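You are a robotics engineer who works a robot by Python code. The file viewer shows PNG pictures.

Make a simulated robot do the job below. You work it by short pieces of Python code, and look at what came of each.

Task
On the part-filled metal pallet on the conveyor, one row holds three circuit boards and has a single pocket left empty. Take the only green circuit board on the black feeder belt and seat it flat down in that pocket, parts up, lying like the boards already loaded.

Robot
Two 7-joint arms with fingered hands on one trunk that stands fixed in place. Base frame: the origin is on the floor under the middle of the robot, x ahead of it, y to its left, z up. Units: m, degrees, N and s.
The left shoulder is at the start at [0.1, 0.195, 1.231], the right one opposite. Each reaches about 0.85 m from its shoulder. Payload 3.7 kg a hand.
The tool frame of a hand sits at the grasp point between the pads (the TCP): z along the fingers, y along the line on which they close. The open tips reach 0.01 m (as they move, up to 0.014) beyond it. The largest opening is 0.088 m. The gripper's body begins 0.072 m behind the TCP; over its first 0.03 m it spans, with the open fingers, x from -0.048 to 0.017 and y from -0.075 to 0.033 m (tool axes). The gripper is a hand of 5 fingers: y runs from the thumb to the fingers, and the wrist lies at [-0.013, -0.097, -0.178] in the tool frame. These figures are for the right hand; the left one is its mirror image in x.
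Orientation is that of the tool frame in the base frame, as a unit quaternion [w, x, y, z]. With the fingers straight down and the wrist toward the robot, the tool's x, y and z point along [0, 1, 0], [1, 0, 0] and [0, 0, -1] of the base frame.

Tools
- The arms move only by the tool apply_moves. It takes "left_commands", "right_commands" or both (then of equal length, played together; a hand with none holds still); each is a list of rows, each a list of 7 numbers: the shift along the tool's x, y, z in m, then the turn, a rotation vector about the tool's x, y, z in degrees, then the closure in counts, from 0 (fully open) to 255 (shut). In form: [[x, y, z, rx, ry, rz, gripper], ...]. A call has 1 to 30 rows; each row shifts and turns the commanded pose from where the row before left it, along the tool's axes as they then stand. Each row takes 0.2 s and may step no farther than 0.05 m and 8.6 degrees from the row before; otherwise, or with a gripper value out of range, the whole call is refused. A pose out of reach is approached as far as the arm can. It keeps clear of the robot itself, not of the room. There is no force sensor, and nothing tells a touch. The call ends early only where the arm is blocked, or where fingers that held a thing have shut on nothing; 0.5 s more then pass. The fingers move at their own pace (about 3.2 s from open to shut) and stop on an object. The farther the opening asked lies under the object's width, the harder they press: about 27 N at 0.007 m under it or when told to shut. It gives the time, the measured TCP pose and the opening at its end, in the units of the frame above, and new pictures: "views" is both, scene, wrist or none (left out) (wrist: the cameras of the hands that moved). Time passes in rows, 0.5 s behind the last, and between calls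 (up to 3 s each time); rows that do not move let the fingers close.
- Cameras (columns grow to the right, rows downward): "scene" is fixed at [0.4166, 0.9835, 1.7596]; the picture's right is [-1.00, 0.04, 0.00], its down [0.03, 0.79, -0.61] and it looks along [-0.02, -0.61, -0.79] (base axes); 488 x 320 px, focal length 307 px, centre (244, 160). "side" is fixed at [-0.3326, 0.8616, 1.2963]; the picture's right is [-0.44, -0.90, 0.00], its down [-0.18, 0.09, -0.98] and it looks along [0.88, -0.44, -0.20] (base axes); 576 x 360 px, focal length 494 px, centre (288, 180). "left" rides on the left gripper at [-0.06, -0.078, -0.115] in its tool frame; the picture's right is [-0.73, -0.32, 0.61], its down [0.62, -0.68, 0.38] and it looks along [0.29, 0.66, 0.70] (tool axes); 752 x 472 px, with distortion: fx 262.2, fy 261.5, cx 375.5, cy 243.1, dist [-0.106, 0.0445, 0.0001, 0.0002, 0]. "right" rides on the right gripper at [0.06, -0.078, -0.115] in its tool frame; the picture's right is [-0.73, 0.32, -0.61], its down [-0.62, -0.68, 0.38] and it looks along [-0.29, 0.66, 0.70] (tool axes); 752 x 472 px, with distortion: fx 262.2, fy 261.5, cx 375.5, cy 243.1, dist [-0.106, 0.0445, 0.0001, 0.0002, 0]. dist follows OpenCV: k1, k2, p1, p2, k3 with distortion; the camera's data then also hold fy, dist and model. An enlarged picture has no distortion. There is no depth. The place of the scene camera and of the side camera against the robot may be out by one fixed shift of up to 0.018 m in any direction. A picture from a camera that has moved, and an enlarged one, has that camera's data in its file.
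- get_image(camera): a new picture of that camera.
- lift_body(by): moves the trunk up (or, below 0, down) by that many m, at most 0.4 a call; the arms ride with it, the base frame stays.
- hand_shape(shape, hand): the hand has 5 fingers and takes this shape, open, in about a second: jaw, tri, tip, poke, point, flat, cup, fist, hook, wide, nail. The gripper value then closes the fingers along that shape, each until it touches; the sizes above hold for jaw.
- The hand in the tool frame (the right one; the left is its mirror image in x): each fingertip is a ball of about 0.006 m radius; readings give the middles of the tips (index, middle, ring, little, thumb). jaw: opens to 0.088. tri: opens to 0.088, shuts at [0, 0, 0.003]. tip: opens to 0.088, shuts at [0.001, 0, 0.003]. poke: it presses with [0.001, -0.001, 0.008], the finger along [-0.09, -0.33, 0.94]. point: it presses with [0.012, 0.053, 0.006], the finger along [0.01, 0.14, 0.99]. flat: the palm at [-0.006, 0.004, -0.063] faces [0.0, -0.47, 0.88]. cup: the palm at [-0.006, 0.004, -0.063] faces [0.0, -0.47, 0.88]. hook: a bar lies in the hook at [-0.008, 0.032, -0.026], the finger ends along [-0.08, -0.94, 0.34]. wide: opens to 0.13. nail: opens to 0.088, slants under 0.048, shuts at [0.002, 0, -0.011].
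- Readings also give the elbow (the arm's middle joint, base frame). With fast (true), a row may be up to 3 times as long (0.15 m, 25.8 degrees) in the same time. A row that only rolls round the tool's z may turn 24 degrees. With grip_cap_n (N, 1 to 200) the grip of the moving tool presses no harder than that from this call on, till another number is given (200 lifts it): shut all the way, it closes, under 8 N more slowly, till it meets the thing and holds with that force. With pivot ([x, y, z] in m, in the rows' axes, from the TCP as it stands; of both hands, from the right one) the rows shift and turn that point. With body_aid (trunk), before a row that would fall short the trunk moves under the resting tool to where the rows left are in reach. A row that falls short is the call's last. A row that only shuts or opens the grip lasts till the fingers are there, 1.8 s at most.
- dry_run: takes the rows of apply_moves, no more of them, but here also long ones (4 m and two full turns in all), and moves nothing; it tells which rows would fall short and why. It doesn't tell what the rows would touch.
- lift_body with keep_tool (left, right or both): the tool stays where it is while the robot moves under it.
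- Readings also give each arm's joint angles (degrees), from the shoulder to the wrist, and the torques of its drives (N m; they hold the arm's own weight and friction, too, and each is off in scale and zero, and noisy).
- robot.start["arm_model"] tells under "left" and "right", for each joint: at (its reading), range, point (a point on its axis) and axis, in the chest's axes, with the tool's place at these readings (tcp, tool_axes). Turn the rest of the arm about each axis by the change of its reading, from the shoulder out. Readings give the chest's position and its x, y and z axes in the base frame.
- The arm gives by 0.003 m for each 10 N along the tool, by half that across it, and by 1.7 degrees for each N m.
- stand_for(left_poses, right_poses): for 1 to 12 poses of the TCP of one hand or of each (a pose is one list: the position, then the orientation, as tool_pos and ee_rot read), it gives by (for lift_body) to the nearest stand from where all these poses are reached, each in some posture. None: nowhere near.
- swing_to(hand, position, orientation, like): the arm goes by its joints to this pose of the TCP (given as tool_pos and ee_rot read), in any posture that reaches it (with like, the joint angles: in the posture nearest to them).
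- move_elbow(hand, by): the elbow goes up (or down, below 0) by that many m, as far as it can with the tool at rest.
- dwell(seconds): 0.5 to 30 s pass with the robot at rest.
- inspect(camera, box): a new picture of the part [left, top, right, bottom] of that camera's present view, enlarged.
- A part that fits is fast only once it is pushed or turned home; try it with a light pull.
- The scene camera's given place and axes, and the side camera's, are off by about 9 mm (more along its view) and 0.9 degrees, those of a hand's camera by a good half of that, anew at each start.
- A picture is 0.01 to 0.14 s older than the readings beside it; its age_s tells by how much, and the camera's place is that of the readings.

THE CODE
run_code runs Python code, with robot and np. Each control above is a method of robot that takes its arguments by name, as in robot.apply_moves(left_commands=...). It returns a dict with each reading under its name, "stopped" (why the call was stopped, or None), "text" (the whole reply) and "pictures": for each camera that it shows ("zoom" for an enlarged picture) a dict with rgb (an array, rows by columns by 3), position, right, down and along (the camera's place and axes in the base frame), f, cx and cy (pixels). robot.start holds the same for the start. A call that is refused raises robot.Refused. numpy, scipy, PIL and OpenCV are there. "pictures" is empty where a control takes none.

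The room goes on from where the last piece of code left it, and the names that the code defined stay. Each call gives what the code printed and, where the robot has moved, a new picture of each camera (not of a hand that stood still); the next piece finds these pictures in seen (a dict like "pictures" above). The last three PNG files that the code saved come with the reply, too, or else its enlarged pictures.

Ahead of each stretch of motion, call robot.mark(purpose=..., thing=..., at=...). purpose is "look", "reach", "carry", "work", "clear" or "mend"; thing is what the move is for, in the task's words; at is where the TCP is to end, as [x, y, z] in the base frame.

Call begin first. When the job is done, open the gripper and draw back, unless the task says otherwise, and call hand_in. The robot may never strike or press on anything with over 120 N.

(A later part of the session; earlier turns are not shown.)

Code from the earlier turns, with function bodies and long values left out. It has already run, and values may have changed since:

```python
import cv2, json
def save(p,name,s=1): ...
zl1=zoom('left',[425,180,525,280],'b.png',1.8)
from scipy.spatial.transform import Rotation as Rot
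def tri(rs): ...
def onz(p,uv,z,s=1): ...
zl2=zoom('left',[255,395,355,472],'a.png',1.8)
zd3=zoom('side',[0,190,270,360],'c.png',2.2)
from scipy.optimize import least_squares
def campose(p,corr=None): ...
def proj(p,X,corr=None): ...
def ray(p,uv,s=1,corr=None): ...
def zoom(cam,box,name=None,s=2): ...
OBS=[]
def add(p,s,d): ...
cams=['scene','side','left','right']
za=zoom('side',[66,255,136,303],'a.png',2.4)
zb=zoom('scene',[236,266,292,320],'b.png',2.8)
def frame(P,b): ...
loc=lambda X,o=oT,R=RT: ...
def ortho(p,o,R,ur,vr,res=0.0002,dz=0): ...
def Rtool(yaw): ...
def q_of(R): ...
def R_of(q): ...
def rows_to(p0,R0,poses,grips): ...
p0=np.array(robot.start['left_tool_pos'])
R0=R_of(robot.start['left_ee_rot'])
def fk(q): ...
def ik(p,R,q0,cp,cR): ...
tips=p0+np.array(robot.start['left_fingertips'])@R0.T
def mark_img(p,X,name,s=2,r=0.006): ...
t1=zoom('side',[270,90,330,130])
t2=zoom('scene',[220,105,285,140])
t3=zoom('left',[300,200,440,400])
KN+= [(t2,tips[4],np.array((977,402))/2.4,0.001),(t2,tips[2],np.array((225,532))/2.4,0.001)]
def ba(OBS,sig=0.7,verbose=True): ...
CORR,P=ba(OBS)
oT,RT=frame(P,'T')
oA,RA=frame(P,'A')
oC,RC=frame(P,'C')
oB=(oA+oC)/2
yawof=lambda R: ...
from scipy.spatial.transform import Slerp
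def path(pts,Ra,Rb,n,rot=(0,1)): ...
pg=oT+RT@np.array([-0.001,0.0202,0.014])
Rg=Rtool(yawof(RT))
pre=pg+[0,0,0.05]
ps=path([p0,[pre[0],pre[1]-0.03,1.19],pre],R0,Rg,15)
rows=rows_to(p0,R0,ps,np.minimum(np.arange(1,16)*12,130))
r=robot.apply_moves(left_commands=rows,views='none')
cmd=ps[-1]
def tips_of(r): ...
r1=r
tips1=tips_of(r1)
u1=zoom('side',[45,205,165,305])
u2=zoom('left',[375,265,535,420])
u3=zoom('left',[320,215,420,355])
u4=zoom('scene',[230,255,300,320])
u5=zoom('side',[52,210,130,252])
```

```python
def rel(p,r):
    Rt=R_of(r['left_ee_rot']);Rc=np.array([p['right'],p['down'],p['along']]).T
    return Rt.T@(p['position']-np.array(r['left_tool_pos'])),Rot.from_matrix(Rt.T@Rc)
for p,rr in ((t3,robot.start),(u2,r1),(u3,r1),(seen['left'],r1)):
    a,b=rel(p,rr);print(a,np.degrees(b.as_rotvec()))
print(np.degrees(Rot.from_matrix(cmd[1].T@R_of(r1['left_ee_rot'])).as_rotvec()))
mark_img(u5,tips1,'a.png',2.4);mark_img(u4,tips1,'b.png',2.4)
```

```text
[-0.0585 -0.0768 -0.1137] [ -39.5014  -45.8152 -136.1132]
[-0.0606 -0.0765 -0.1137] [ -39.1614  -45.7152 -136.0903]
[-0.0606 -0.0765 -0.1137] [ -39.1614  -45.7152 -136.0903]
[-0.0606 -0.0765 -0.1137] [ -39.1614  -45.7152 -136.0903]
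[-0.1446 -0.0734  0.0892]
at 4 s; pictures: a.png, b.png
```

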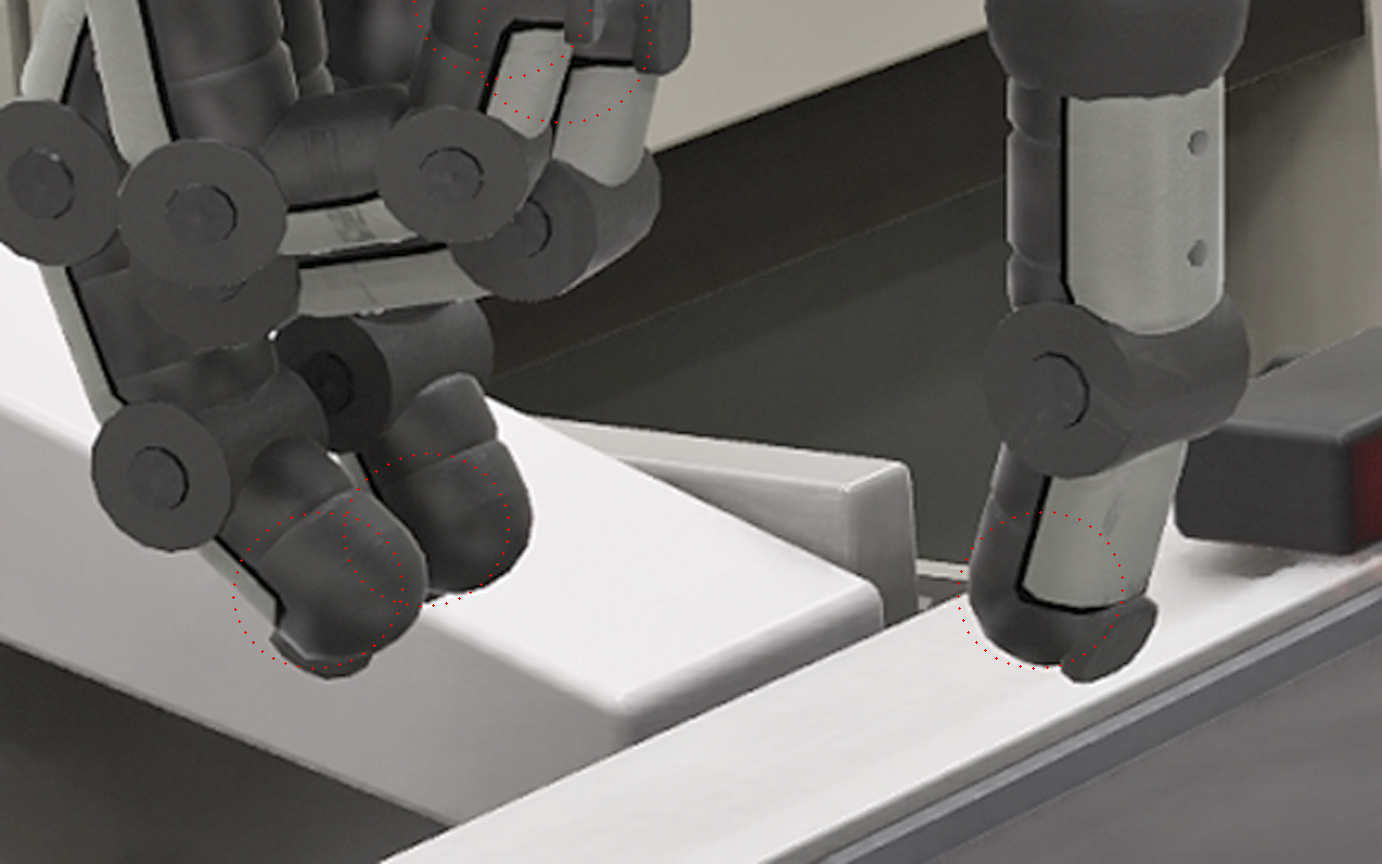

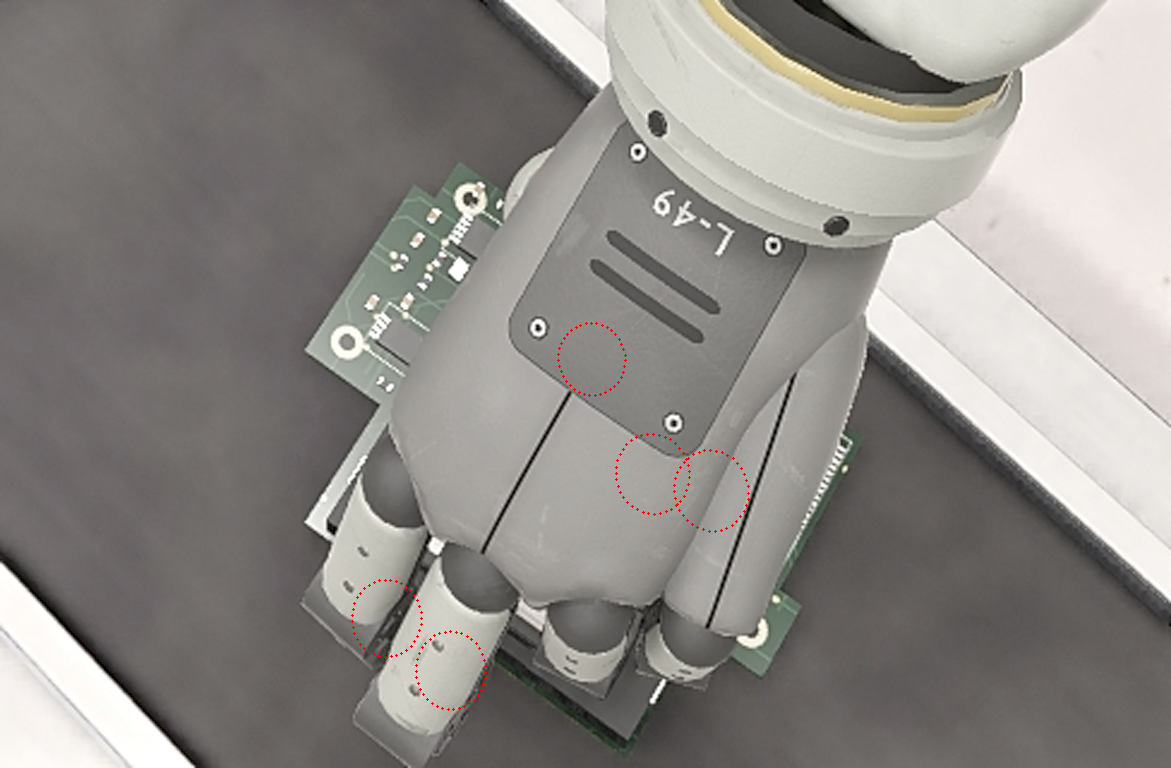

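```python
Mp=np.array([-0.06,-0.0775,-0.1145]);MR=Rot.from_rotvec(np.radians([-39.33,-45.77,-136.1])).as_matrix()
STOP={0:robot.start,1:r1}
for p in (zl1,zl2,t3): p['stop']=0
for p in (u2,u3): p['stop']=1
def toolpose(k,corr=None):
    c=(corr or CORR).get(k,np.zeros(6));r=STOP[k]
    return np.array(r['left_tool_pos'])+c[:3],Rot.from_rotvec(c[3:]).as_matrix()@R_of(r['left_ee_rot'])
def campose(p,corr=None):
    c=(corr or CORR)[p['cam']]
    if p['cam']=='left' and 'stop' in p:
        tp,tR=toolpose(p['stop'],corr);o=tp+tR@Mp;R=tR@MR
    else:
        R=np.array([p['right'],p['down'],p['along']]).T;U,_,Vt=np.linalg.svd(R);R=U@Vt;o=np.array(p['position'])
    return o+R@c[:3], R@Rot.from_rotvec(c[3:]).as_matrix()
KN=[]
for i,uv in enumerate([(674,518),(538,534),(403,504),(290,332)]): KN.append((t1,0,i,np.array(uv)/2,0.0006))
KN+= [(t2,0,4,np.array((977,402))/2.4,0.0008),(t2,0,2,np.array((225,532))/2.4,0.001)]
for i,uv in zip((0,1,2,4),[(634,118),(580,168),(510,204),(843,712)]): KN.append((t3,0,i,np.array(uv)/1.8,0.0006))
for i,uv in zip((0,1,4),[(761,214),(661,304),(918,750)]): KN.append((u3,1,i,np.array(uv)/2,0.0005))
for i,uv in zip((0,1,4),[(452,516),(347,577),(1050,586)]): KN.append((u5,1,i,np.array(uv)/2.4,0.0005))
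add(u2,2,{'T1':(1113,496),'T2':(933,173),'T3':(570,801),'T4':(346,557)})
def Rz(a): return Rot.from_rotvec([0,0,a]).as_matrix()
def ba(OBS):
    free=sorted({k for _,k,_ in OBS if k[0] in 'PK'});bds=sorted({k[0] for _,k,_ in OBS if k[0] not in 'PK'})
    keys=cams+list(STOP);n=6*len(keys)
    x0=[CORR.get(k,np.zeros(6)) for k in keys]+[[1.01,0.85,0.851,0.046,0.041,-0.037,-0.0285,-0.037]]
    for b in bds:
        o,R=frame(P,b);x0.append([o[0],o[1],np.arctan2(R[1,0],R[0,0])])
    for k in free: x0.append(onz(*[(p,uv) for p,kk,uv in OBS if kk==k][0],0.851)[:2])
    x0=np.concatenate(x0)
    def unpack(x):
        corr={c:x[6*i:6*i+6] for i,c in enumerate(keys)};g=x[n:n+8];Q={}
        H={'1':[g[4],g[5],0],'2':[g[3],0,0],'3':[g[6],g[7],0],'4':[-g[3],0,0]}
        for i,b in enumerate(bds):
            a=x[n+8+3*i:n+11+3*i];R=Rz(a[2])
            for h in H: Q[b+h]=np.array([a[0],a[1],g[0] if b=='T' else g[1]])+R@H[h]
        m=n+8+3*len(bds)
        for i,k in enumerate(free): Q[k]=np.array([x[m+2*i],x[m+2*i+1],g[2]])
        return corr,Q,H
    def res(x):
        corr,Q,_=unpack(x);r=[]
        for p,k,uv in OBS:
            d=(Q[k]-p['position'])@p['along'];r+=list((proj(p,Q[k],corr)-uv)/p['f']*d/(0.00008+0.0002*d))
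        for p,st,i,uv,sd in KN:
            tp,tR=toolpose(st,corr);X=tp+tR@STOP[st]['left_fingertips'][i]
            r+=list((proj(p,X,corr)-uv)/p['f']*((X-p['position'])@p['along'])/sd)
        for c in keys:
            st,sr=(0.010,0.55) if c in('scene','side') else (0.0033,0.33) if c in cams else (0.0005,0.12)
            r+=list(corr[c][:3]/st)+list(np.degrees(corr[c][3:])/sr)
        return np.array(r)
    s=least_squares(res,x0,x_scale=0.01);corr,Q,H=unpack(s.x);C=np.linalg.inv(s.jac.T@s.jac)
    print('cost',s.cost,len(s.fun)-len(x0),s.x[n:n+8],'sd',np.sqrt(np.diag(C))[n:n+4])
    for c in keys: print(c,corr[c][:3],np.degrees(corr[c][3:]))
    for (p,k,uv),r in zip(OBS,s.fun[:2*len(OBS)].reshape(-1,2)):
        if np.linalg.norm(r)>2: print(p['cam'],k,r)
    print(s.fun[2*len(OBS):2*len(OBS)+2*len(KN)].round(1))
    return corr,Q,H
CORR,P,H=ba(OBS)
oT,RT=frame(P,'T');oA,RA=frame(P,'A');oC,RC=frame(P,'C');oB=(oA+oC)/2
print(oT,yawof(RT),oB,yawof(RA),yawof(RC))
for n_,a,b in [('body top outer',(174,532),(756,858)),('body top inner',(446,552),(842,706)),('body top inner far',(909,219),(427,406)),('label1',(316,423),(718,762))]:
    X,e=tri([ray(za,a,2.4),ray(zb,b,2.8)]);print(n_,loc(X,oT,RT))
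```

```text
cost 41.711956390355134 127 [ 1.0097  0.848   0.8494  0.0461  0.041  -0.037  -0.029  -0.0371] sd [0.0005 0.0009 0.0009 0.0001]
scene [-0.0147 -0.0071  0.0109] [-0.5941  0.7441 -0.6826]
side [-0.0038  0.0035  0.0083] [-0.2999 -0.0135 -0.1947]
left [ 0.001   0.0043 -0.0064] [ 0.2075  0.2875 -0.5118]
right [ 0.0027 -0.0057  0.0003] [-0.0084  0.2324  0.434 ]
0 [-0.      0.0001 -0.0001] [-0.0669 -0.1246  0.0153]
1 [-0.0002 -0.0001  0.0001] [-0.0113 -0.0102 -0.0386]
scene T4 [-0.5713 -2.0422]
[-0.2 -0.1  0.2 -0.2 -0.3 -0.1  0.6 -0.2 -0.2 -1.3  0.2  0.   0.3  0.3
  0.4  0.8  0.9  0.9 -1.3 -2.8 -0.5  0.6  0.5 -1.5 -1.5  1.1 -0.2  0.9
 -0.5  0.7  2.1 -0.8]
[0.3714 0.7977 1.0097] 53.792699021973476 [0.6467 0.3762 0.848 ] 134.9265352710378 134.91167275129217
body top outer [-36.6  31.3   8.6]
body top inner [-36.6   9.2   8.7]
body top inner far [29.9  9.   8.8]
label1 [-26.8  25.4  13.6]
at 4 s; pictures: none, as the robot has not moved
```

```python
pg=oT+RT@np.array([-0.001,0.0202,0.0113]);Rg=Rtool(yawof(RT))
robot.mark(purpose='reach',thing='green circuit board on the feeder belt',at=[float(x) for x in pg])
ps=path([cmd[0],pg+[0,0,0.02],pg],cmd[1],Rg,7)
r=robot.apply_moves(left_commands=rows_to(*cmd,ps,[140,150]+[152]*5),views='none');cmd=ps[-1]
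def show(r): print({k:r[k] for k in r if k.startswith('left_') or k in('stopped','clock','chest position')})
show(r);print(pg)
r2=r;STOP[2]=r2
v1=zoom('side',[62,250,155,303]);mark_img(v1,tips_of(r2)[[0,1,4]],'a.png',2.4)
v2=zoom('left',[330,215,560,420]);v2['stop']=2;mark_img(v2,[P['T%d'%i] for i in (1,2,3,4)],'b.png',2,r=0.0005)
```

```text
{'stopped': None, 'clock': 6.1, 'left_tool_pos': [0.3828, 0.8153, 1.0224], 'left_ee_rot': [0.002, 0.313, 0.95, 0.001], 'left_width': 0.0358, 'left_shape': 'tri', 'left_fingertips': [[-0.0072, 0.0242, 0.0026], [0.006, 0.024, 0.0029], [0.0214, -0.0057, -0.0461], [0.0287, -0.0071, -0.0518], [0.0, -0.0242, 0.0024]], 'left_joint angles': [-6.8, 75.9, 37.2, 56.9, 59.3, -62.6, 13.7], 'left_joint torques': [3.83, 17.89, 6.87, 1.62, 0.22, 0.31, 0.12], 'left_elbow': [0.1022, 0.5225, 1.1653], 'chest position': [0.0792, 0.0008, 1.2335]}
[0.3825 0.8146 1.021 ]
at 6 s; pictures: scene, left, side, a.png, b.png
```

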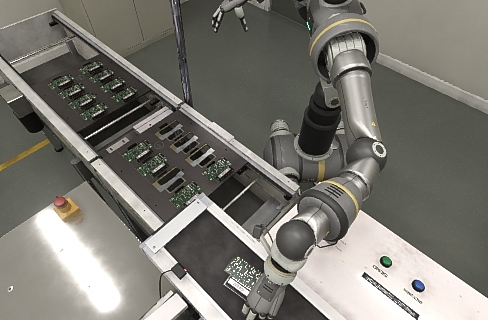

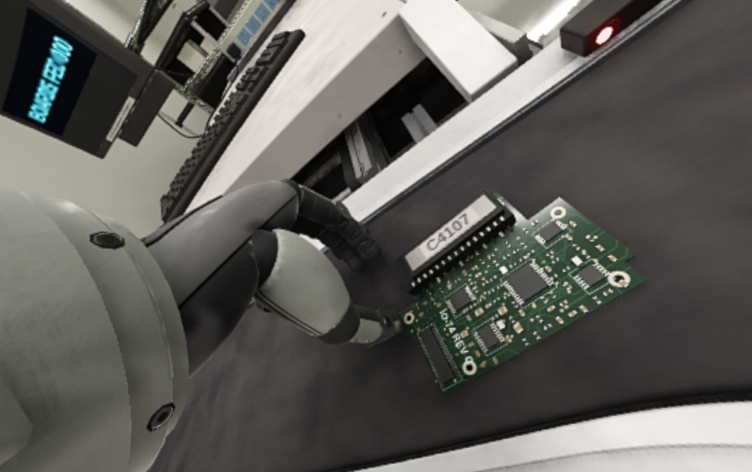

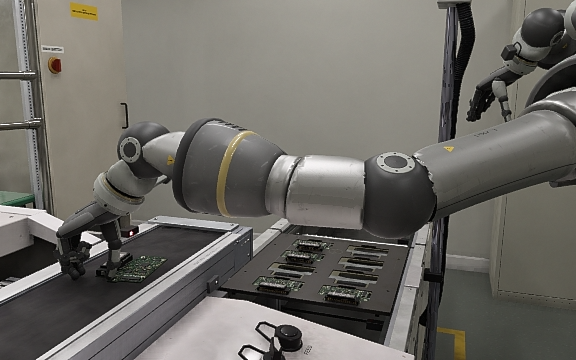

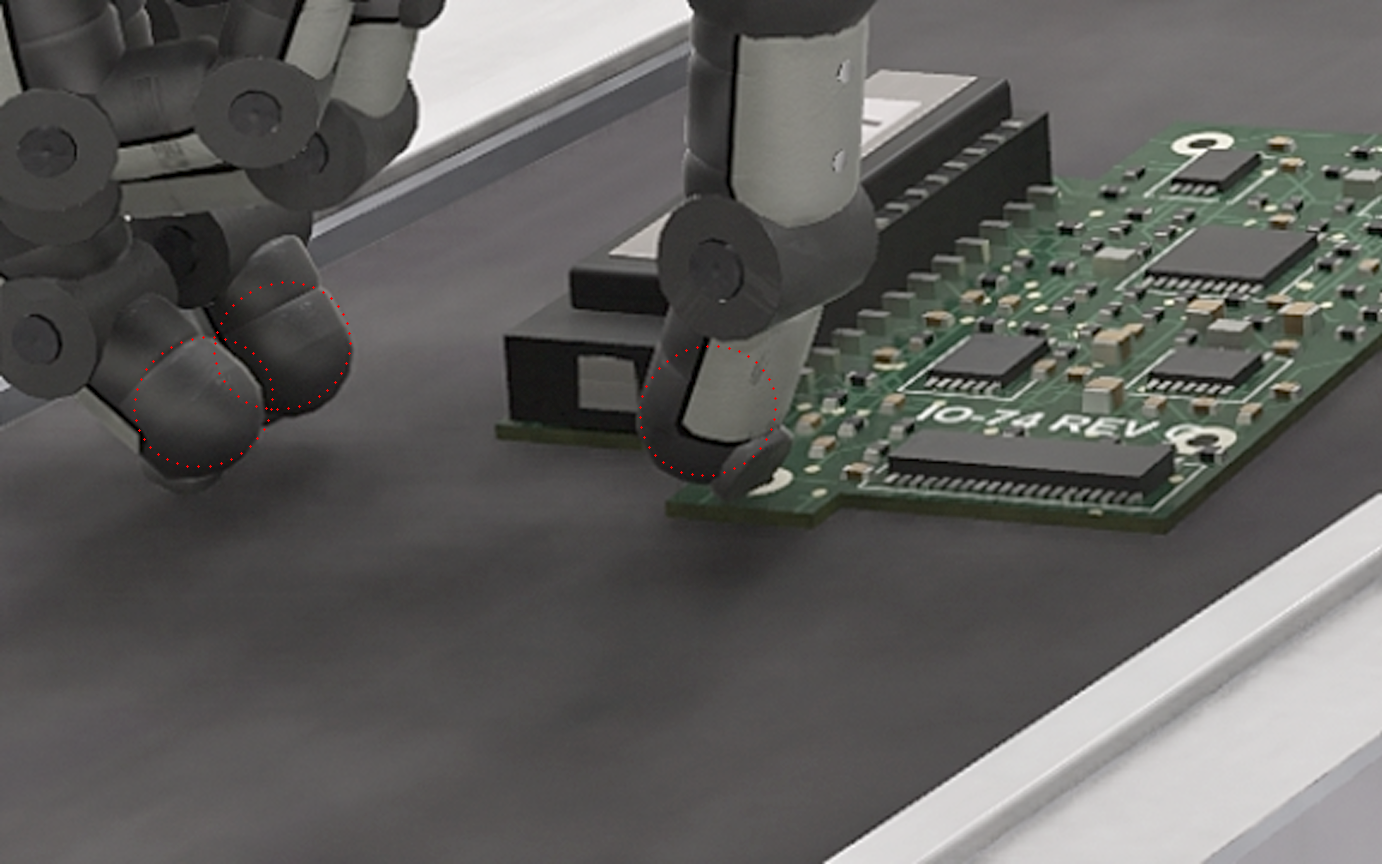

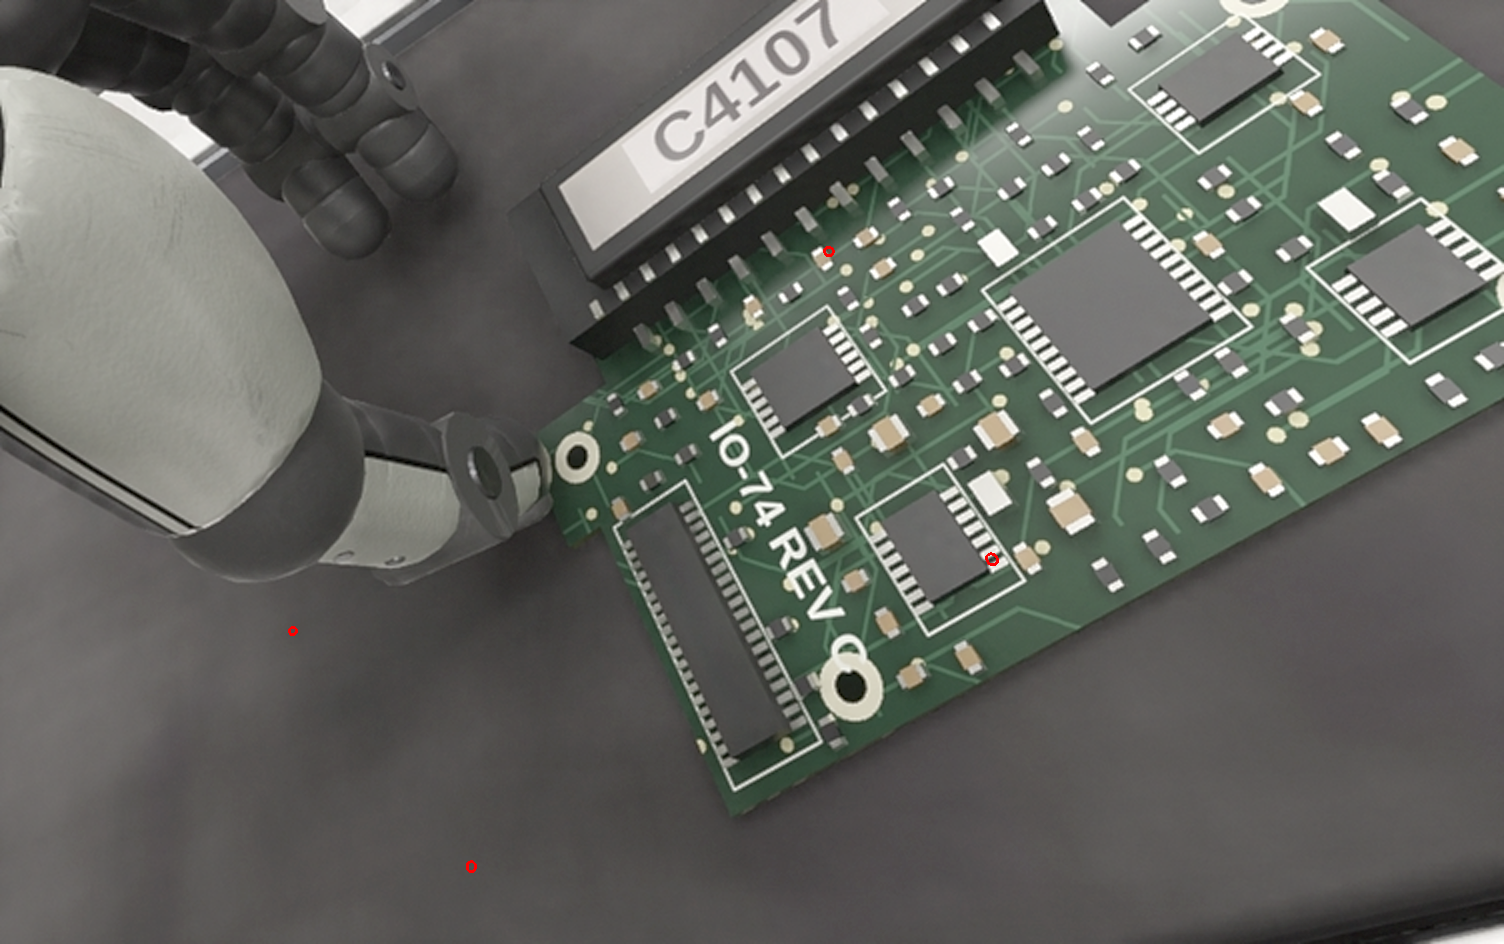

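```python
sl=dict(seen['left'],cam='left',stop=2)
print([loc(onz(sl,uv,oT[2]),oT,RT) for uv in [(619,279),(558,213),(469.5,368),(409,318)]])
print([loc(onz(v2,uv,oT[2],2),oT,RT) for uv in [(851,686),(577,457)]])
rr=robot.inspect(camera='left',box=[390,185,660,400]);print(rr['text'],rr.keys())
v3=rr['pictures']['zoom'];v3.update(cam='left',stop=2);save(v3,'a.png',2)
v4=zoom('left',[0,0,200,170],'b.png',1.5)
v5=zoom('scene',[218,225,268,255],'c.png',2.4)
```

```text
[array([ 92.3, -41. ,   0. ]), array([97.5, -3.7,  0. ]), array([ 21.8, -40.4,   0. ]), array([ 5.1, -2.7,  0. ])]
[array([ 21.9, -40.4,   0. ]), array([ 5.1, -3.1,  0. ])]
2.06 times; it has an f, cx and cy of its own dict_keys(['stopped', 'text', '2.06 times; it has an f, cx and cy of its own', 'pictures'])
at 6 s; pictures: a.png, b.png, c.png
```

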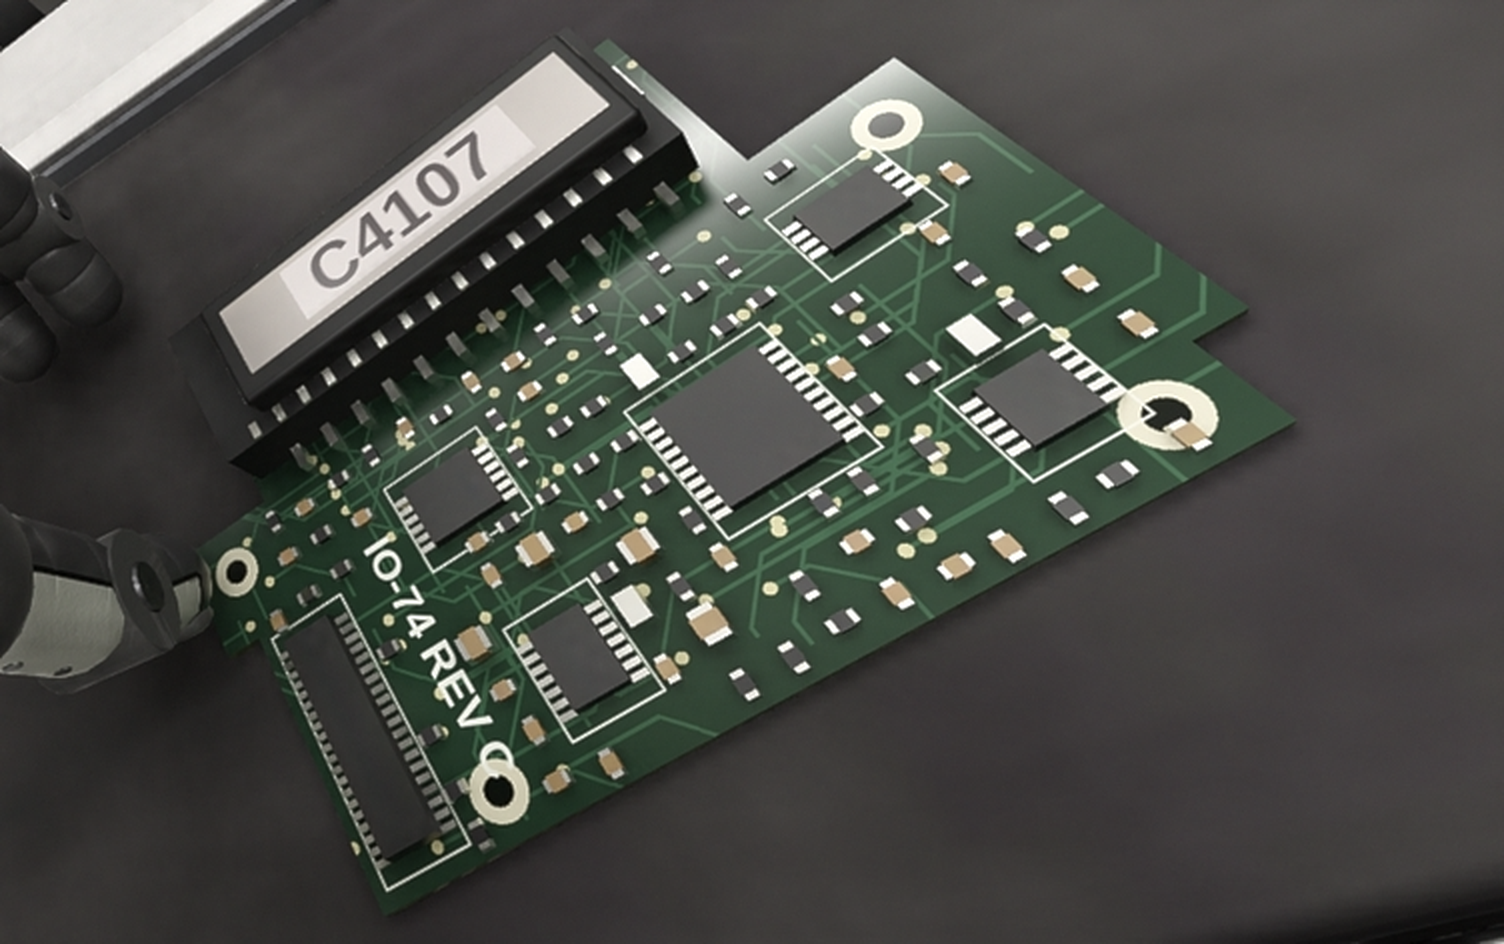

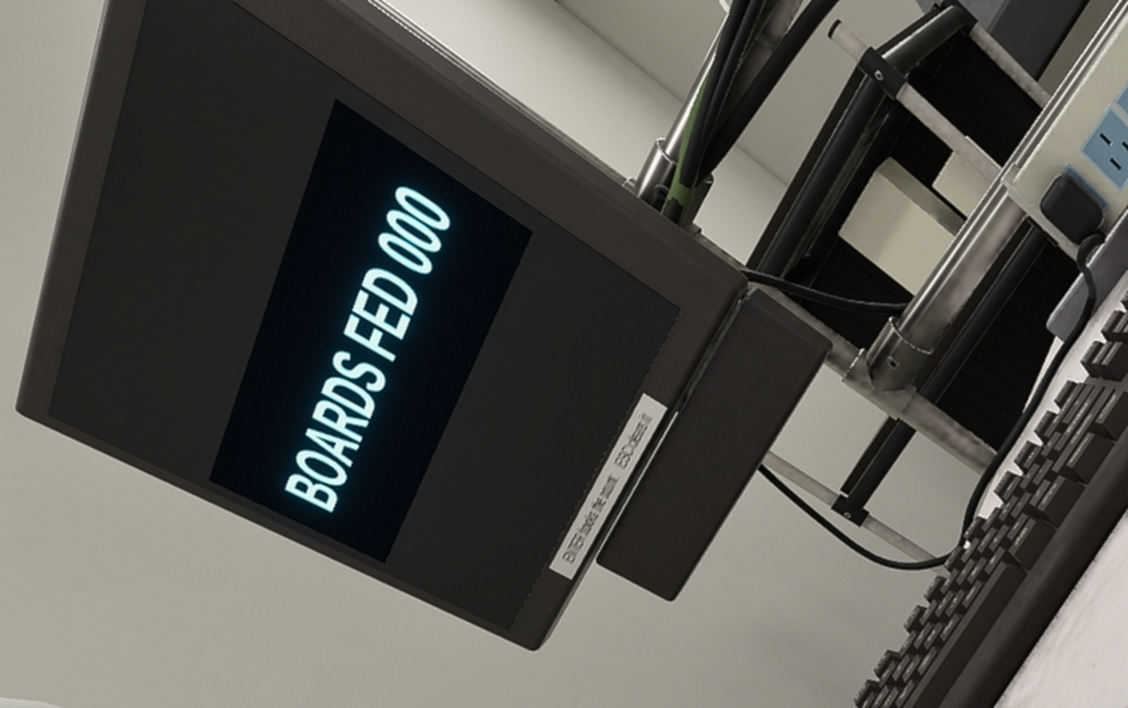

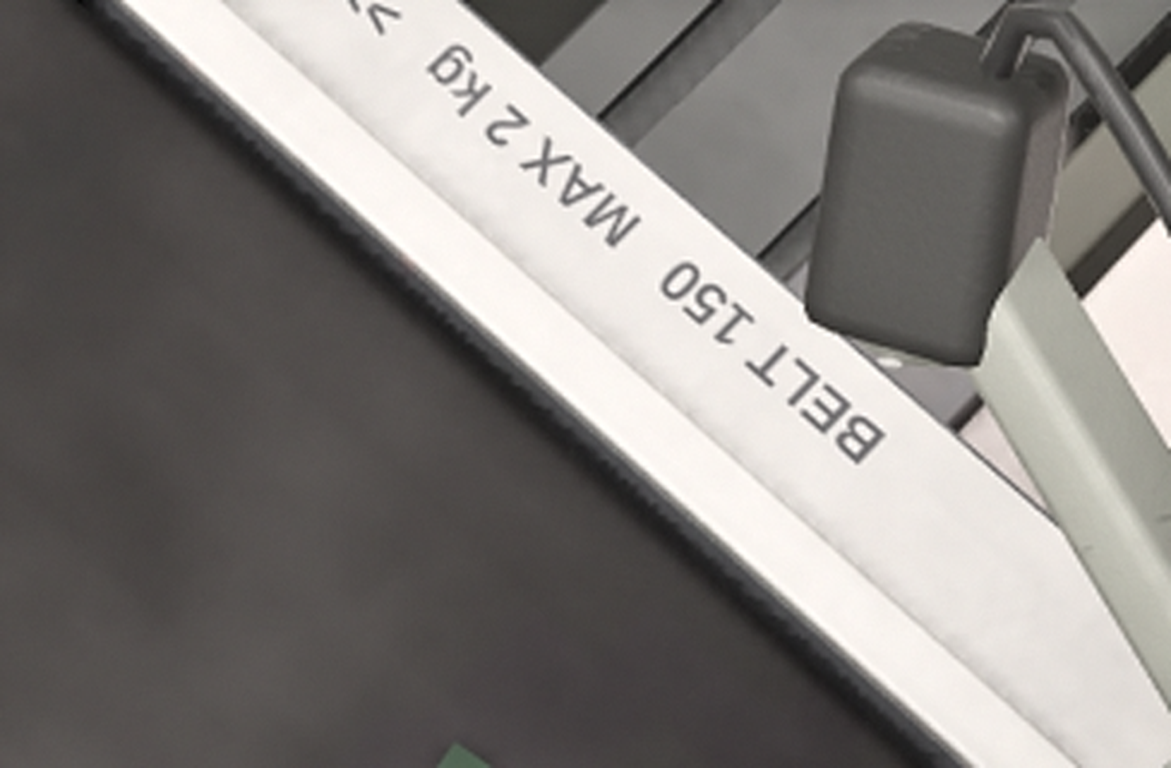

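```python
w=zoom('side',[0,190,270,360])
def st(a): return np.clip((cv2.GaussianBlur(a,(0,0),1).astype(float)-40)*4,0,255).astype(np.uint8)
save(np.vstack([st(zd3['rgb']),st(w['rgb'])]),'a.png',1.5)
w2=zoom('scene',[288,208,352,252],'b.png',2.4)
a,b=onz(v5,(130,0),1.016,2.4),onz(v5,(1020,768),1.016,2.4);print('belt dir',np.degrees(np.arctan2(*(a-b)[[1,0]])))
print([loc(onz(v3,uv,oT[2],2),oT,RT) for uv in [(1168,414),(886,125),(499,791),(236,572)]])
```

```text
belt dir -43.87513747000066
[array([ 92.4, -41. ,   0. ]), array([97.6, -3.8,  0. ]), array([ 21.9, -40.5,   0. ]), array([ 5. , -3.1,  0. ])]
at 6 s; pictures: a.png, b.png
```

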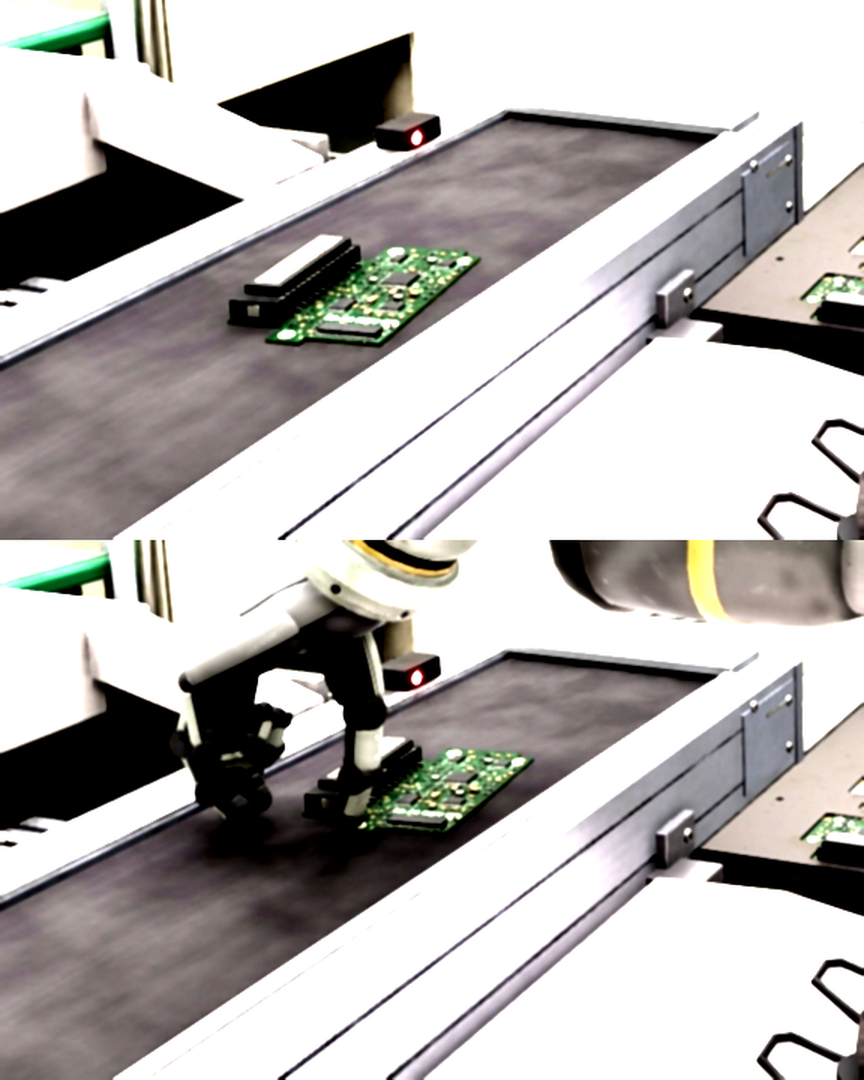

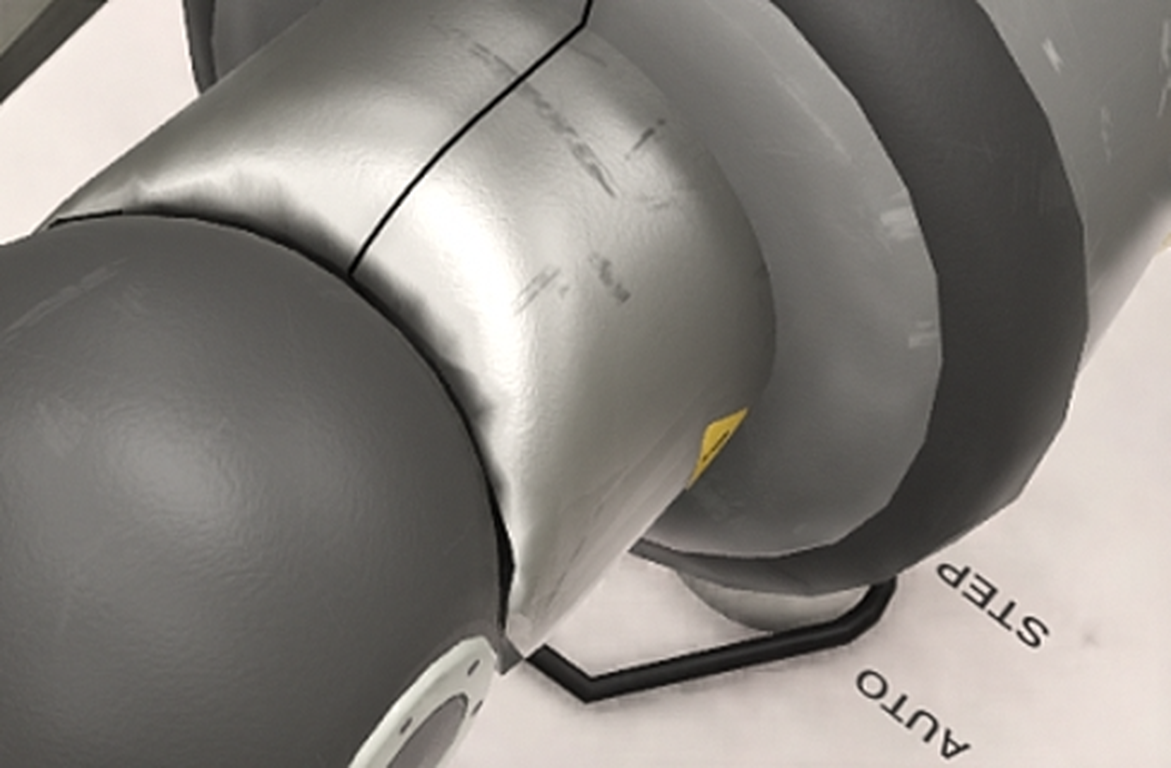

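```python
add(v3,2,{'U1':(1168,414),'U2':(886,125),'U3':(499,791),'U4':(236,572)})
PU={k:onz(p,uv,oT[2]) for p,k,uv in OBS if k[0]=='U'}
oU,RU=frame(PU,'U');print(oU,yawof(RU))
pg=oU+RU@np.array([-0.001,0.0202,0.011]);Rg=Rtool(yawof(RU))
robot.mark(purpose='reach',thing='green circuit board on the feeder belt',at=[float(x) for x in pg])
ps=path([cmd[0],cmd[0]+RU@[0.008,-0.004,0.02],pg+RU@[-0.004,0,0.02],pg],cmd[1],Rg,7)
r=robot.apply_moves(left_commands=rows_to(*cmd,ps,[152]*7),views='none');cmd=ps[-1]
show(r);print(pg)
r3=r;STOP[3]=r3
x1=zoom('side',[82,240,175,293]);mark_img(x1,tips_of(r3)[[0,1,4]],'a.png',2.4)
x2=zoom('left',[330,215,530,430]);x2['stop']=3;mark_img(x2,[PU['U%d'%i] for i in (1,2,3,4)],'b.png',2,r=0.0005)
```

```text
[0.4108 0.7647 1.0097] 53.346857769864144
{'stopped': None, 'clock': 7.8, 'left_tool_pos': [0.4225, 0.7822, 1.0217], 'left_ee_rot': [0.002, 0.313, 0.95, 0.001], 'left_width': 0.0363, 'left_shape': 'tri', 'left_fingertips': [[-0.0072, 0.0242, 0.0026], [0.006, 0.024, 0.0029], [0.0214, -0.0057, -0.0461], [0.0287, -0.0071, -0.0518], [0.0, -0.0242, 0.0024]], 'left_joint angles': [-4.8, 78.2, 28.5, 62.9, 59.3, -62.2, 24.0], 'left_joint torques': [5.47, 17.58, 7.05, 0.26, 0.21, 0.2, 0.04], 'left_elbow': [0.1129, 0.5237, 1.1709], 'chest position': [0.0791, 0.0008, 1.2335]}
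[0.422  0.7815 1.0207]
at 8 s; pictures: scene, left, side, a.png, b.png
```

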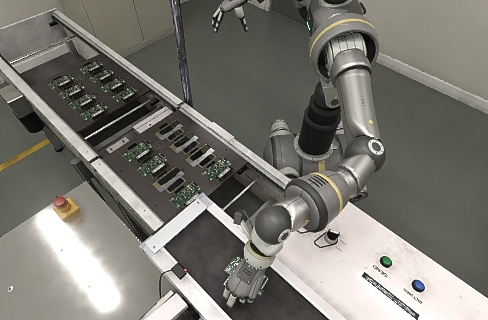

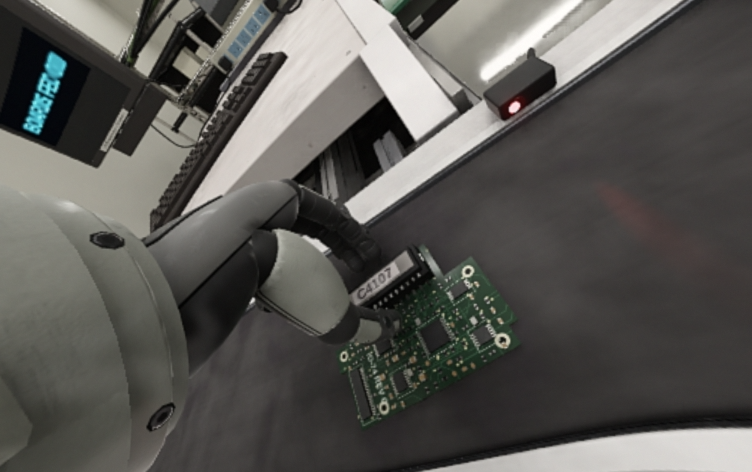

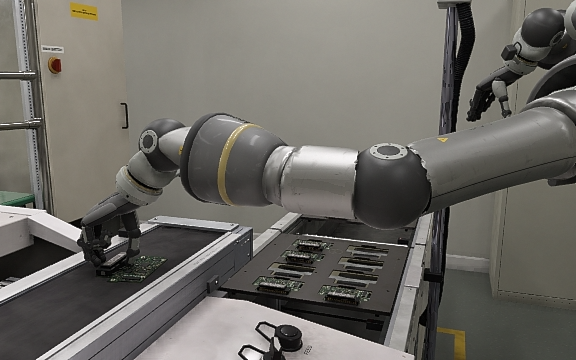

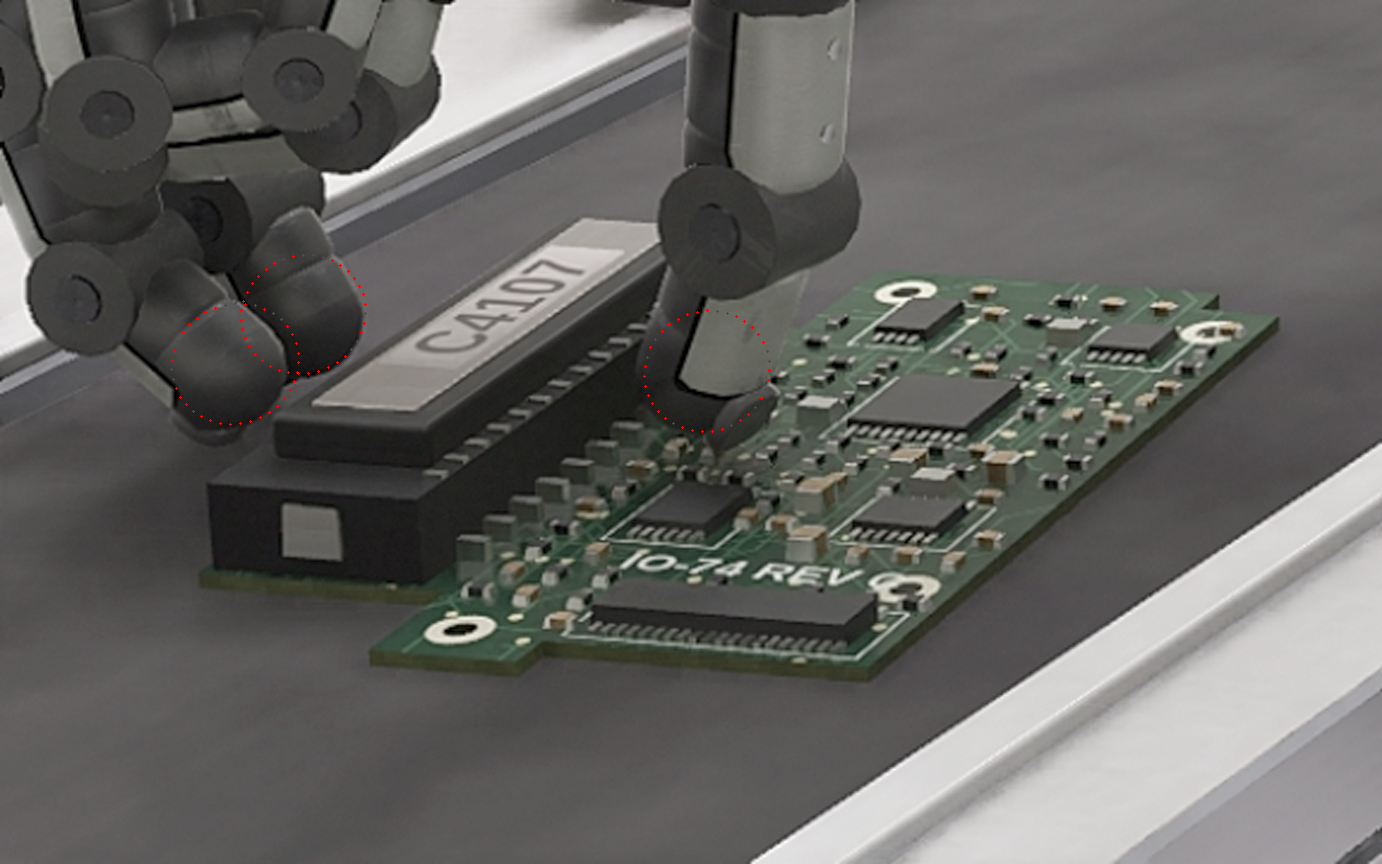

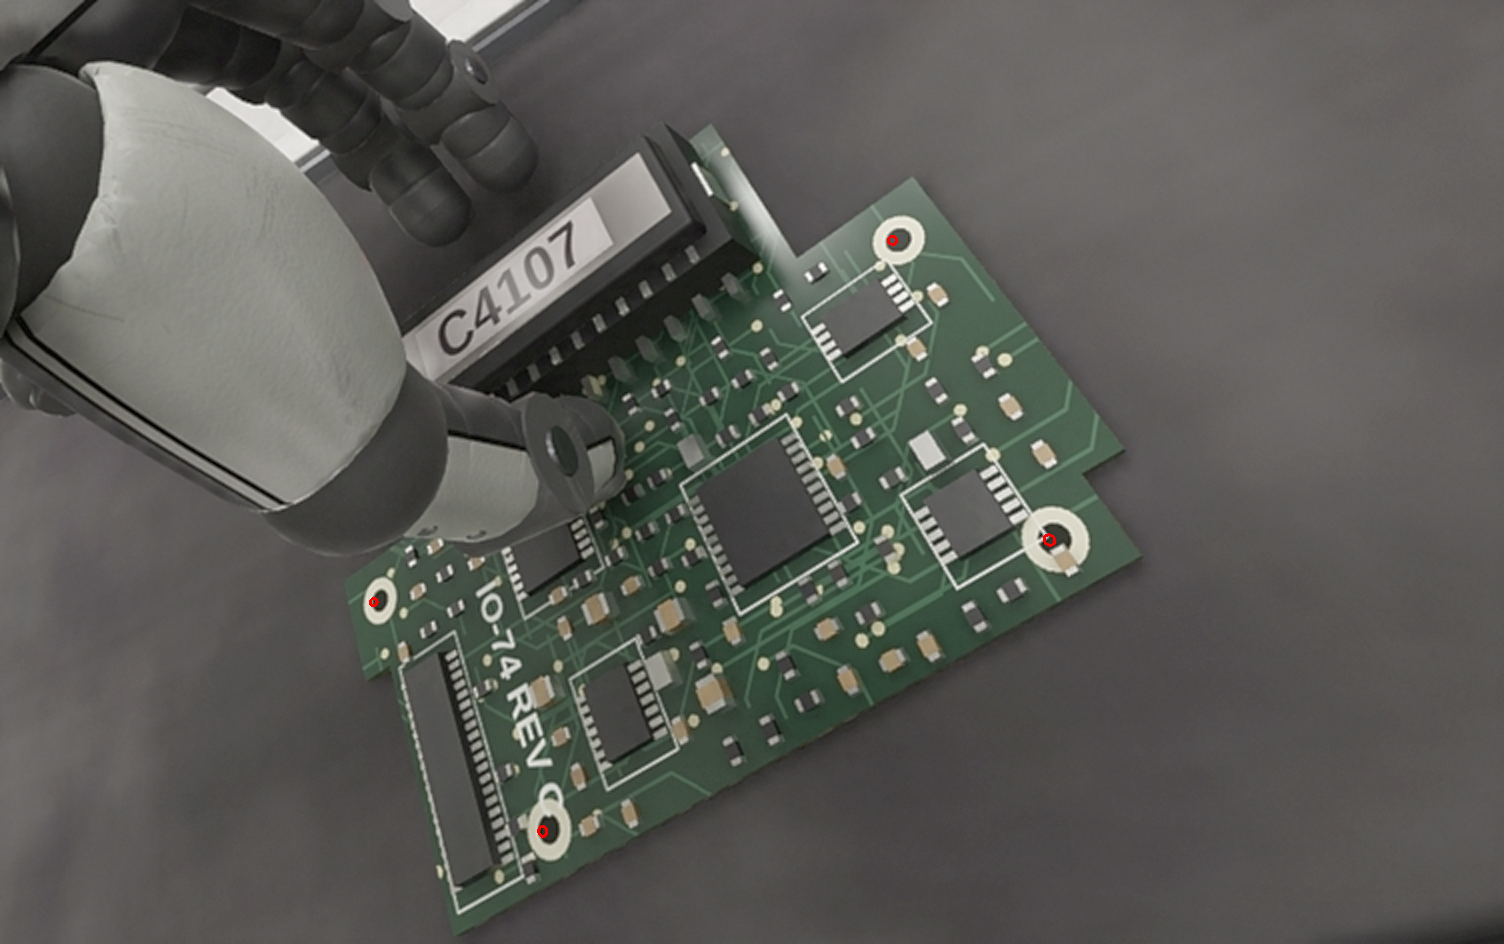

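```python
add(x2,2,{'U1':(1055,539),'U2':(898,240),'U3':(549,829),'U4':(380,600)})
add(x1,2.4,{'U2':(905,292),'U3':(907,587),'U4':(459,629)})
pg2=pg-[0,0,0.0007]
r=robot.apply_moves(left_commands=rows_to(*cmd,[(pg2,Rg),(pg2,Rg)],[168,255]),grip_cap_n=14,views='none');cmd=(pg2,Rg)
show(r)
r4=r;STOP[4]=r4
y1=zoom('side',[82,240,175,293]);mark_img(y1,tips_of(r4)[[0,1,4]],'a.png',2.4)
y2=zoom('left',[330,215,530,430]);y2['stop']=4;mark_img(y2,[PU['U%d'%i] for i in (1,2,3,4)],'b.png',2,r=0.0005)
```

```text
{'stopped': None, 'clock': 9.3, 'left_tool_pos': [0.4233, 0.7815, 1.0206], 'left_ee_rot': [0.002, 0.313, 0.95, 0.001], 'left_width': 0.0223, 'left_shape': 'tri', 'left_fingertips': [[-0.0068, 0.0159, 0.0035], [0.0075, 0.0174, 0.0016], [0.0209, -0.0057, -0.0508], [0.03, -0.0062, -0.0557], [-0.0006, -0.0121, 0.0006]], 'left_joint angles': [-4.9, 78.0, 28.7, 63.1, 59.2, -62.3, 24.1], 'left_joint torques': [4.69, 16.98, 7.26, 0.93, 0.12, 0.25, 0.01], 'left_elbow': [0.1129, 0.5237, 1.1709], 'chest position': [0.0793, 0.0008, 1.2335]}
at 9 s; pictures: scene, left, side, a.png, b.png
```

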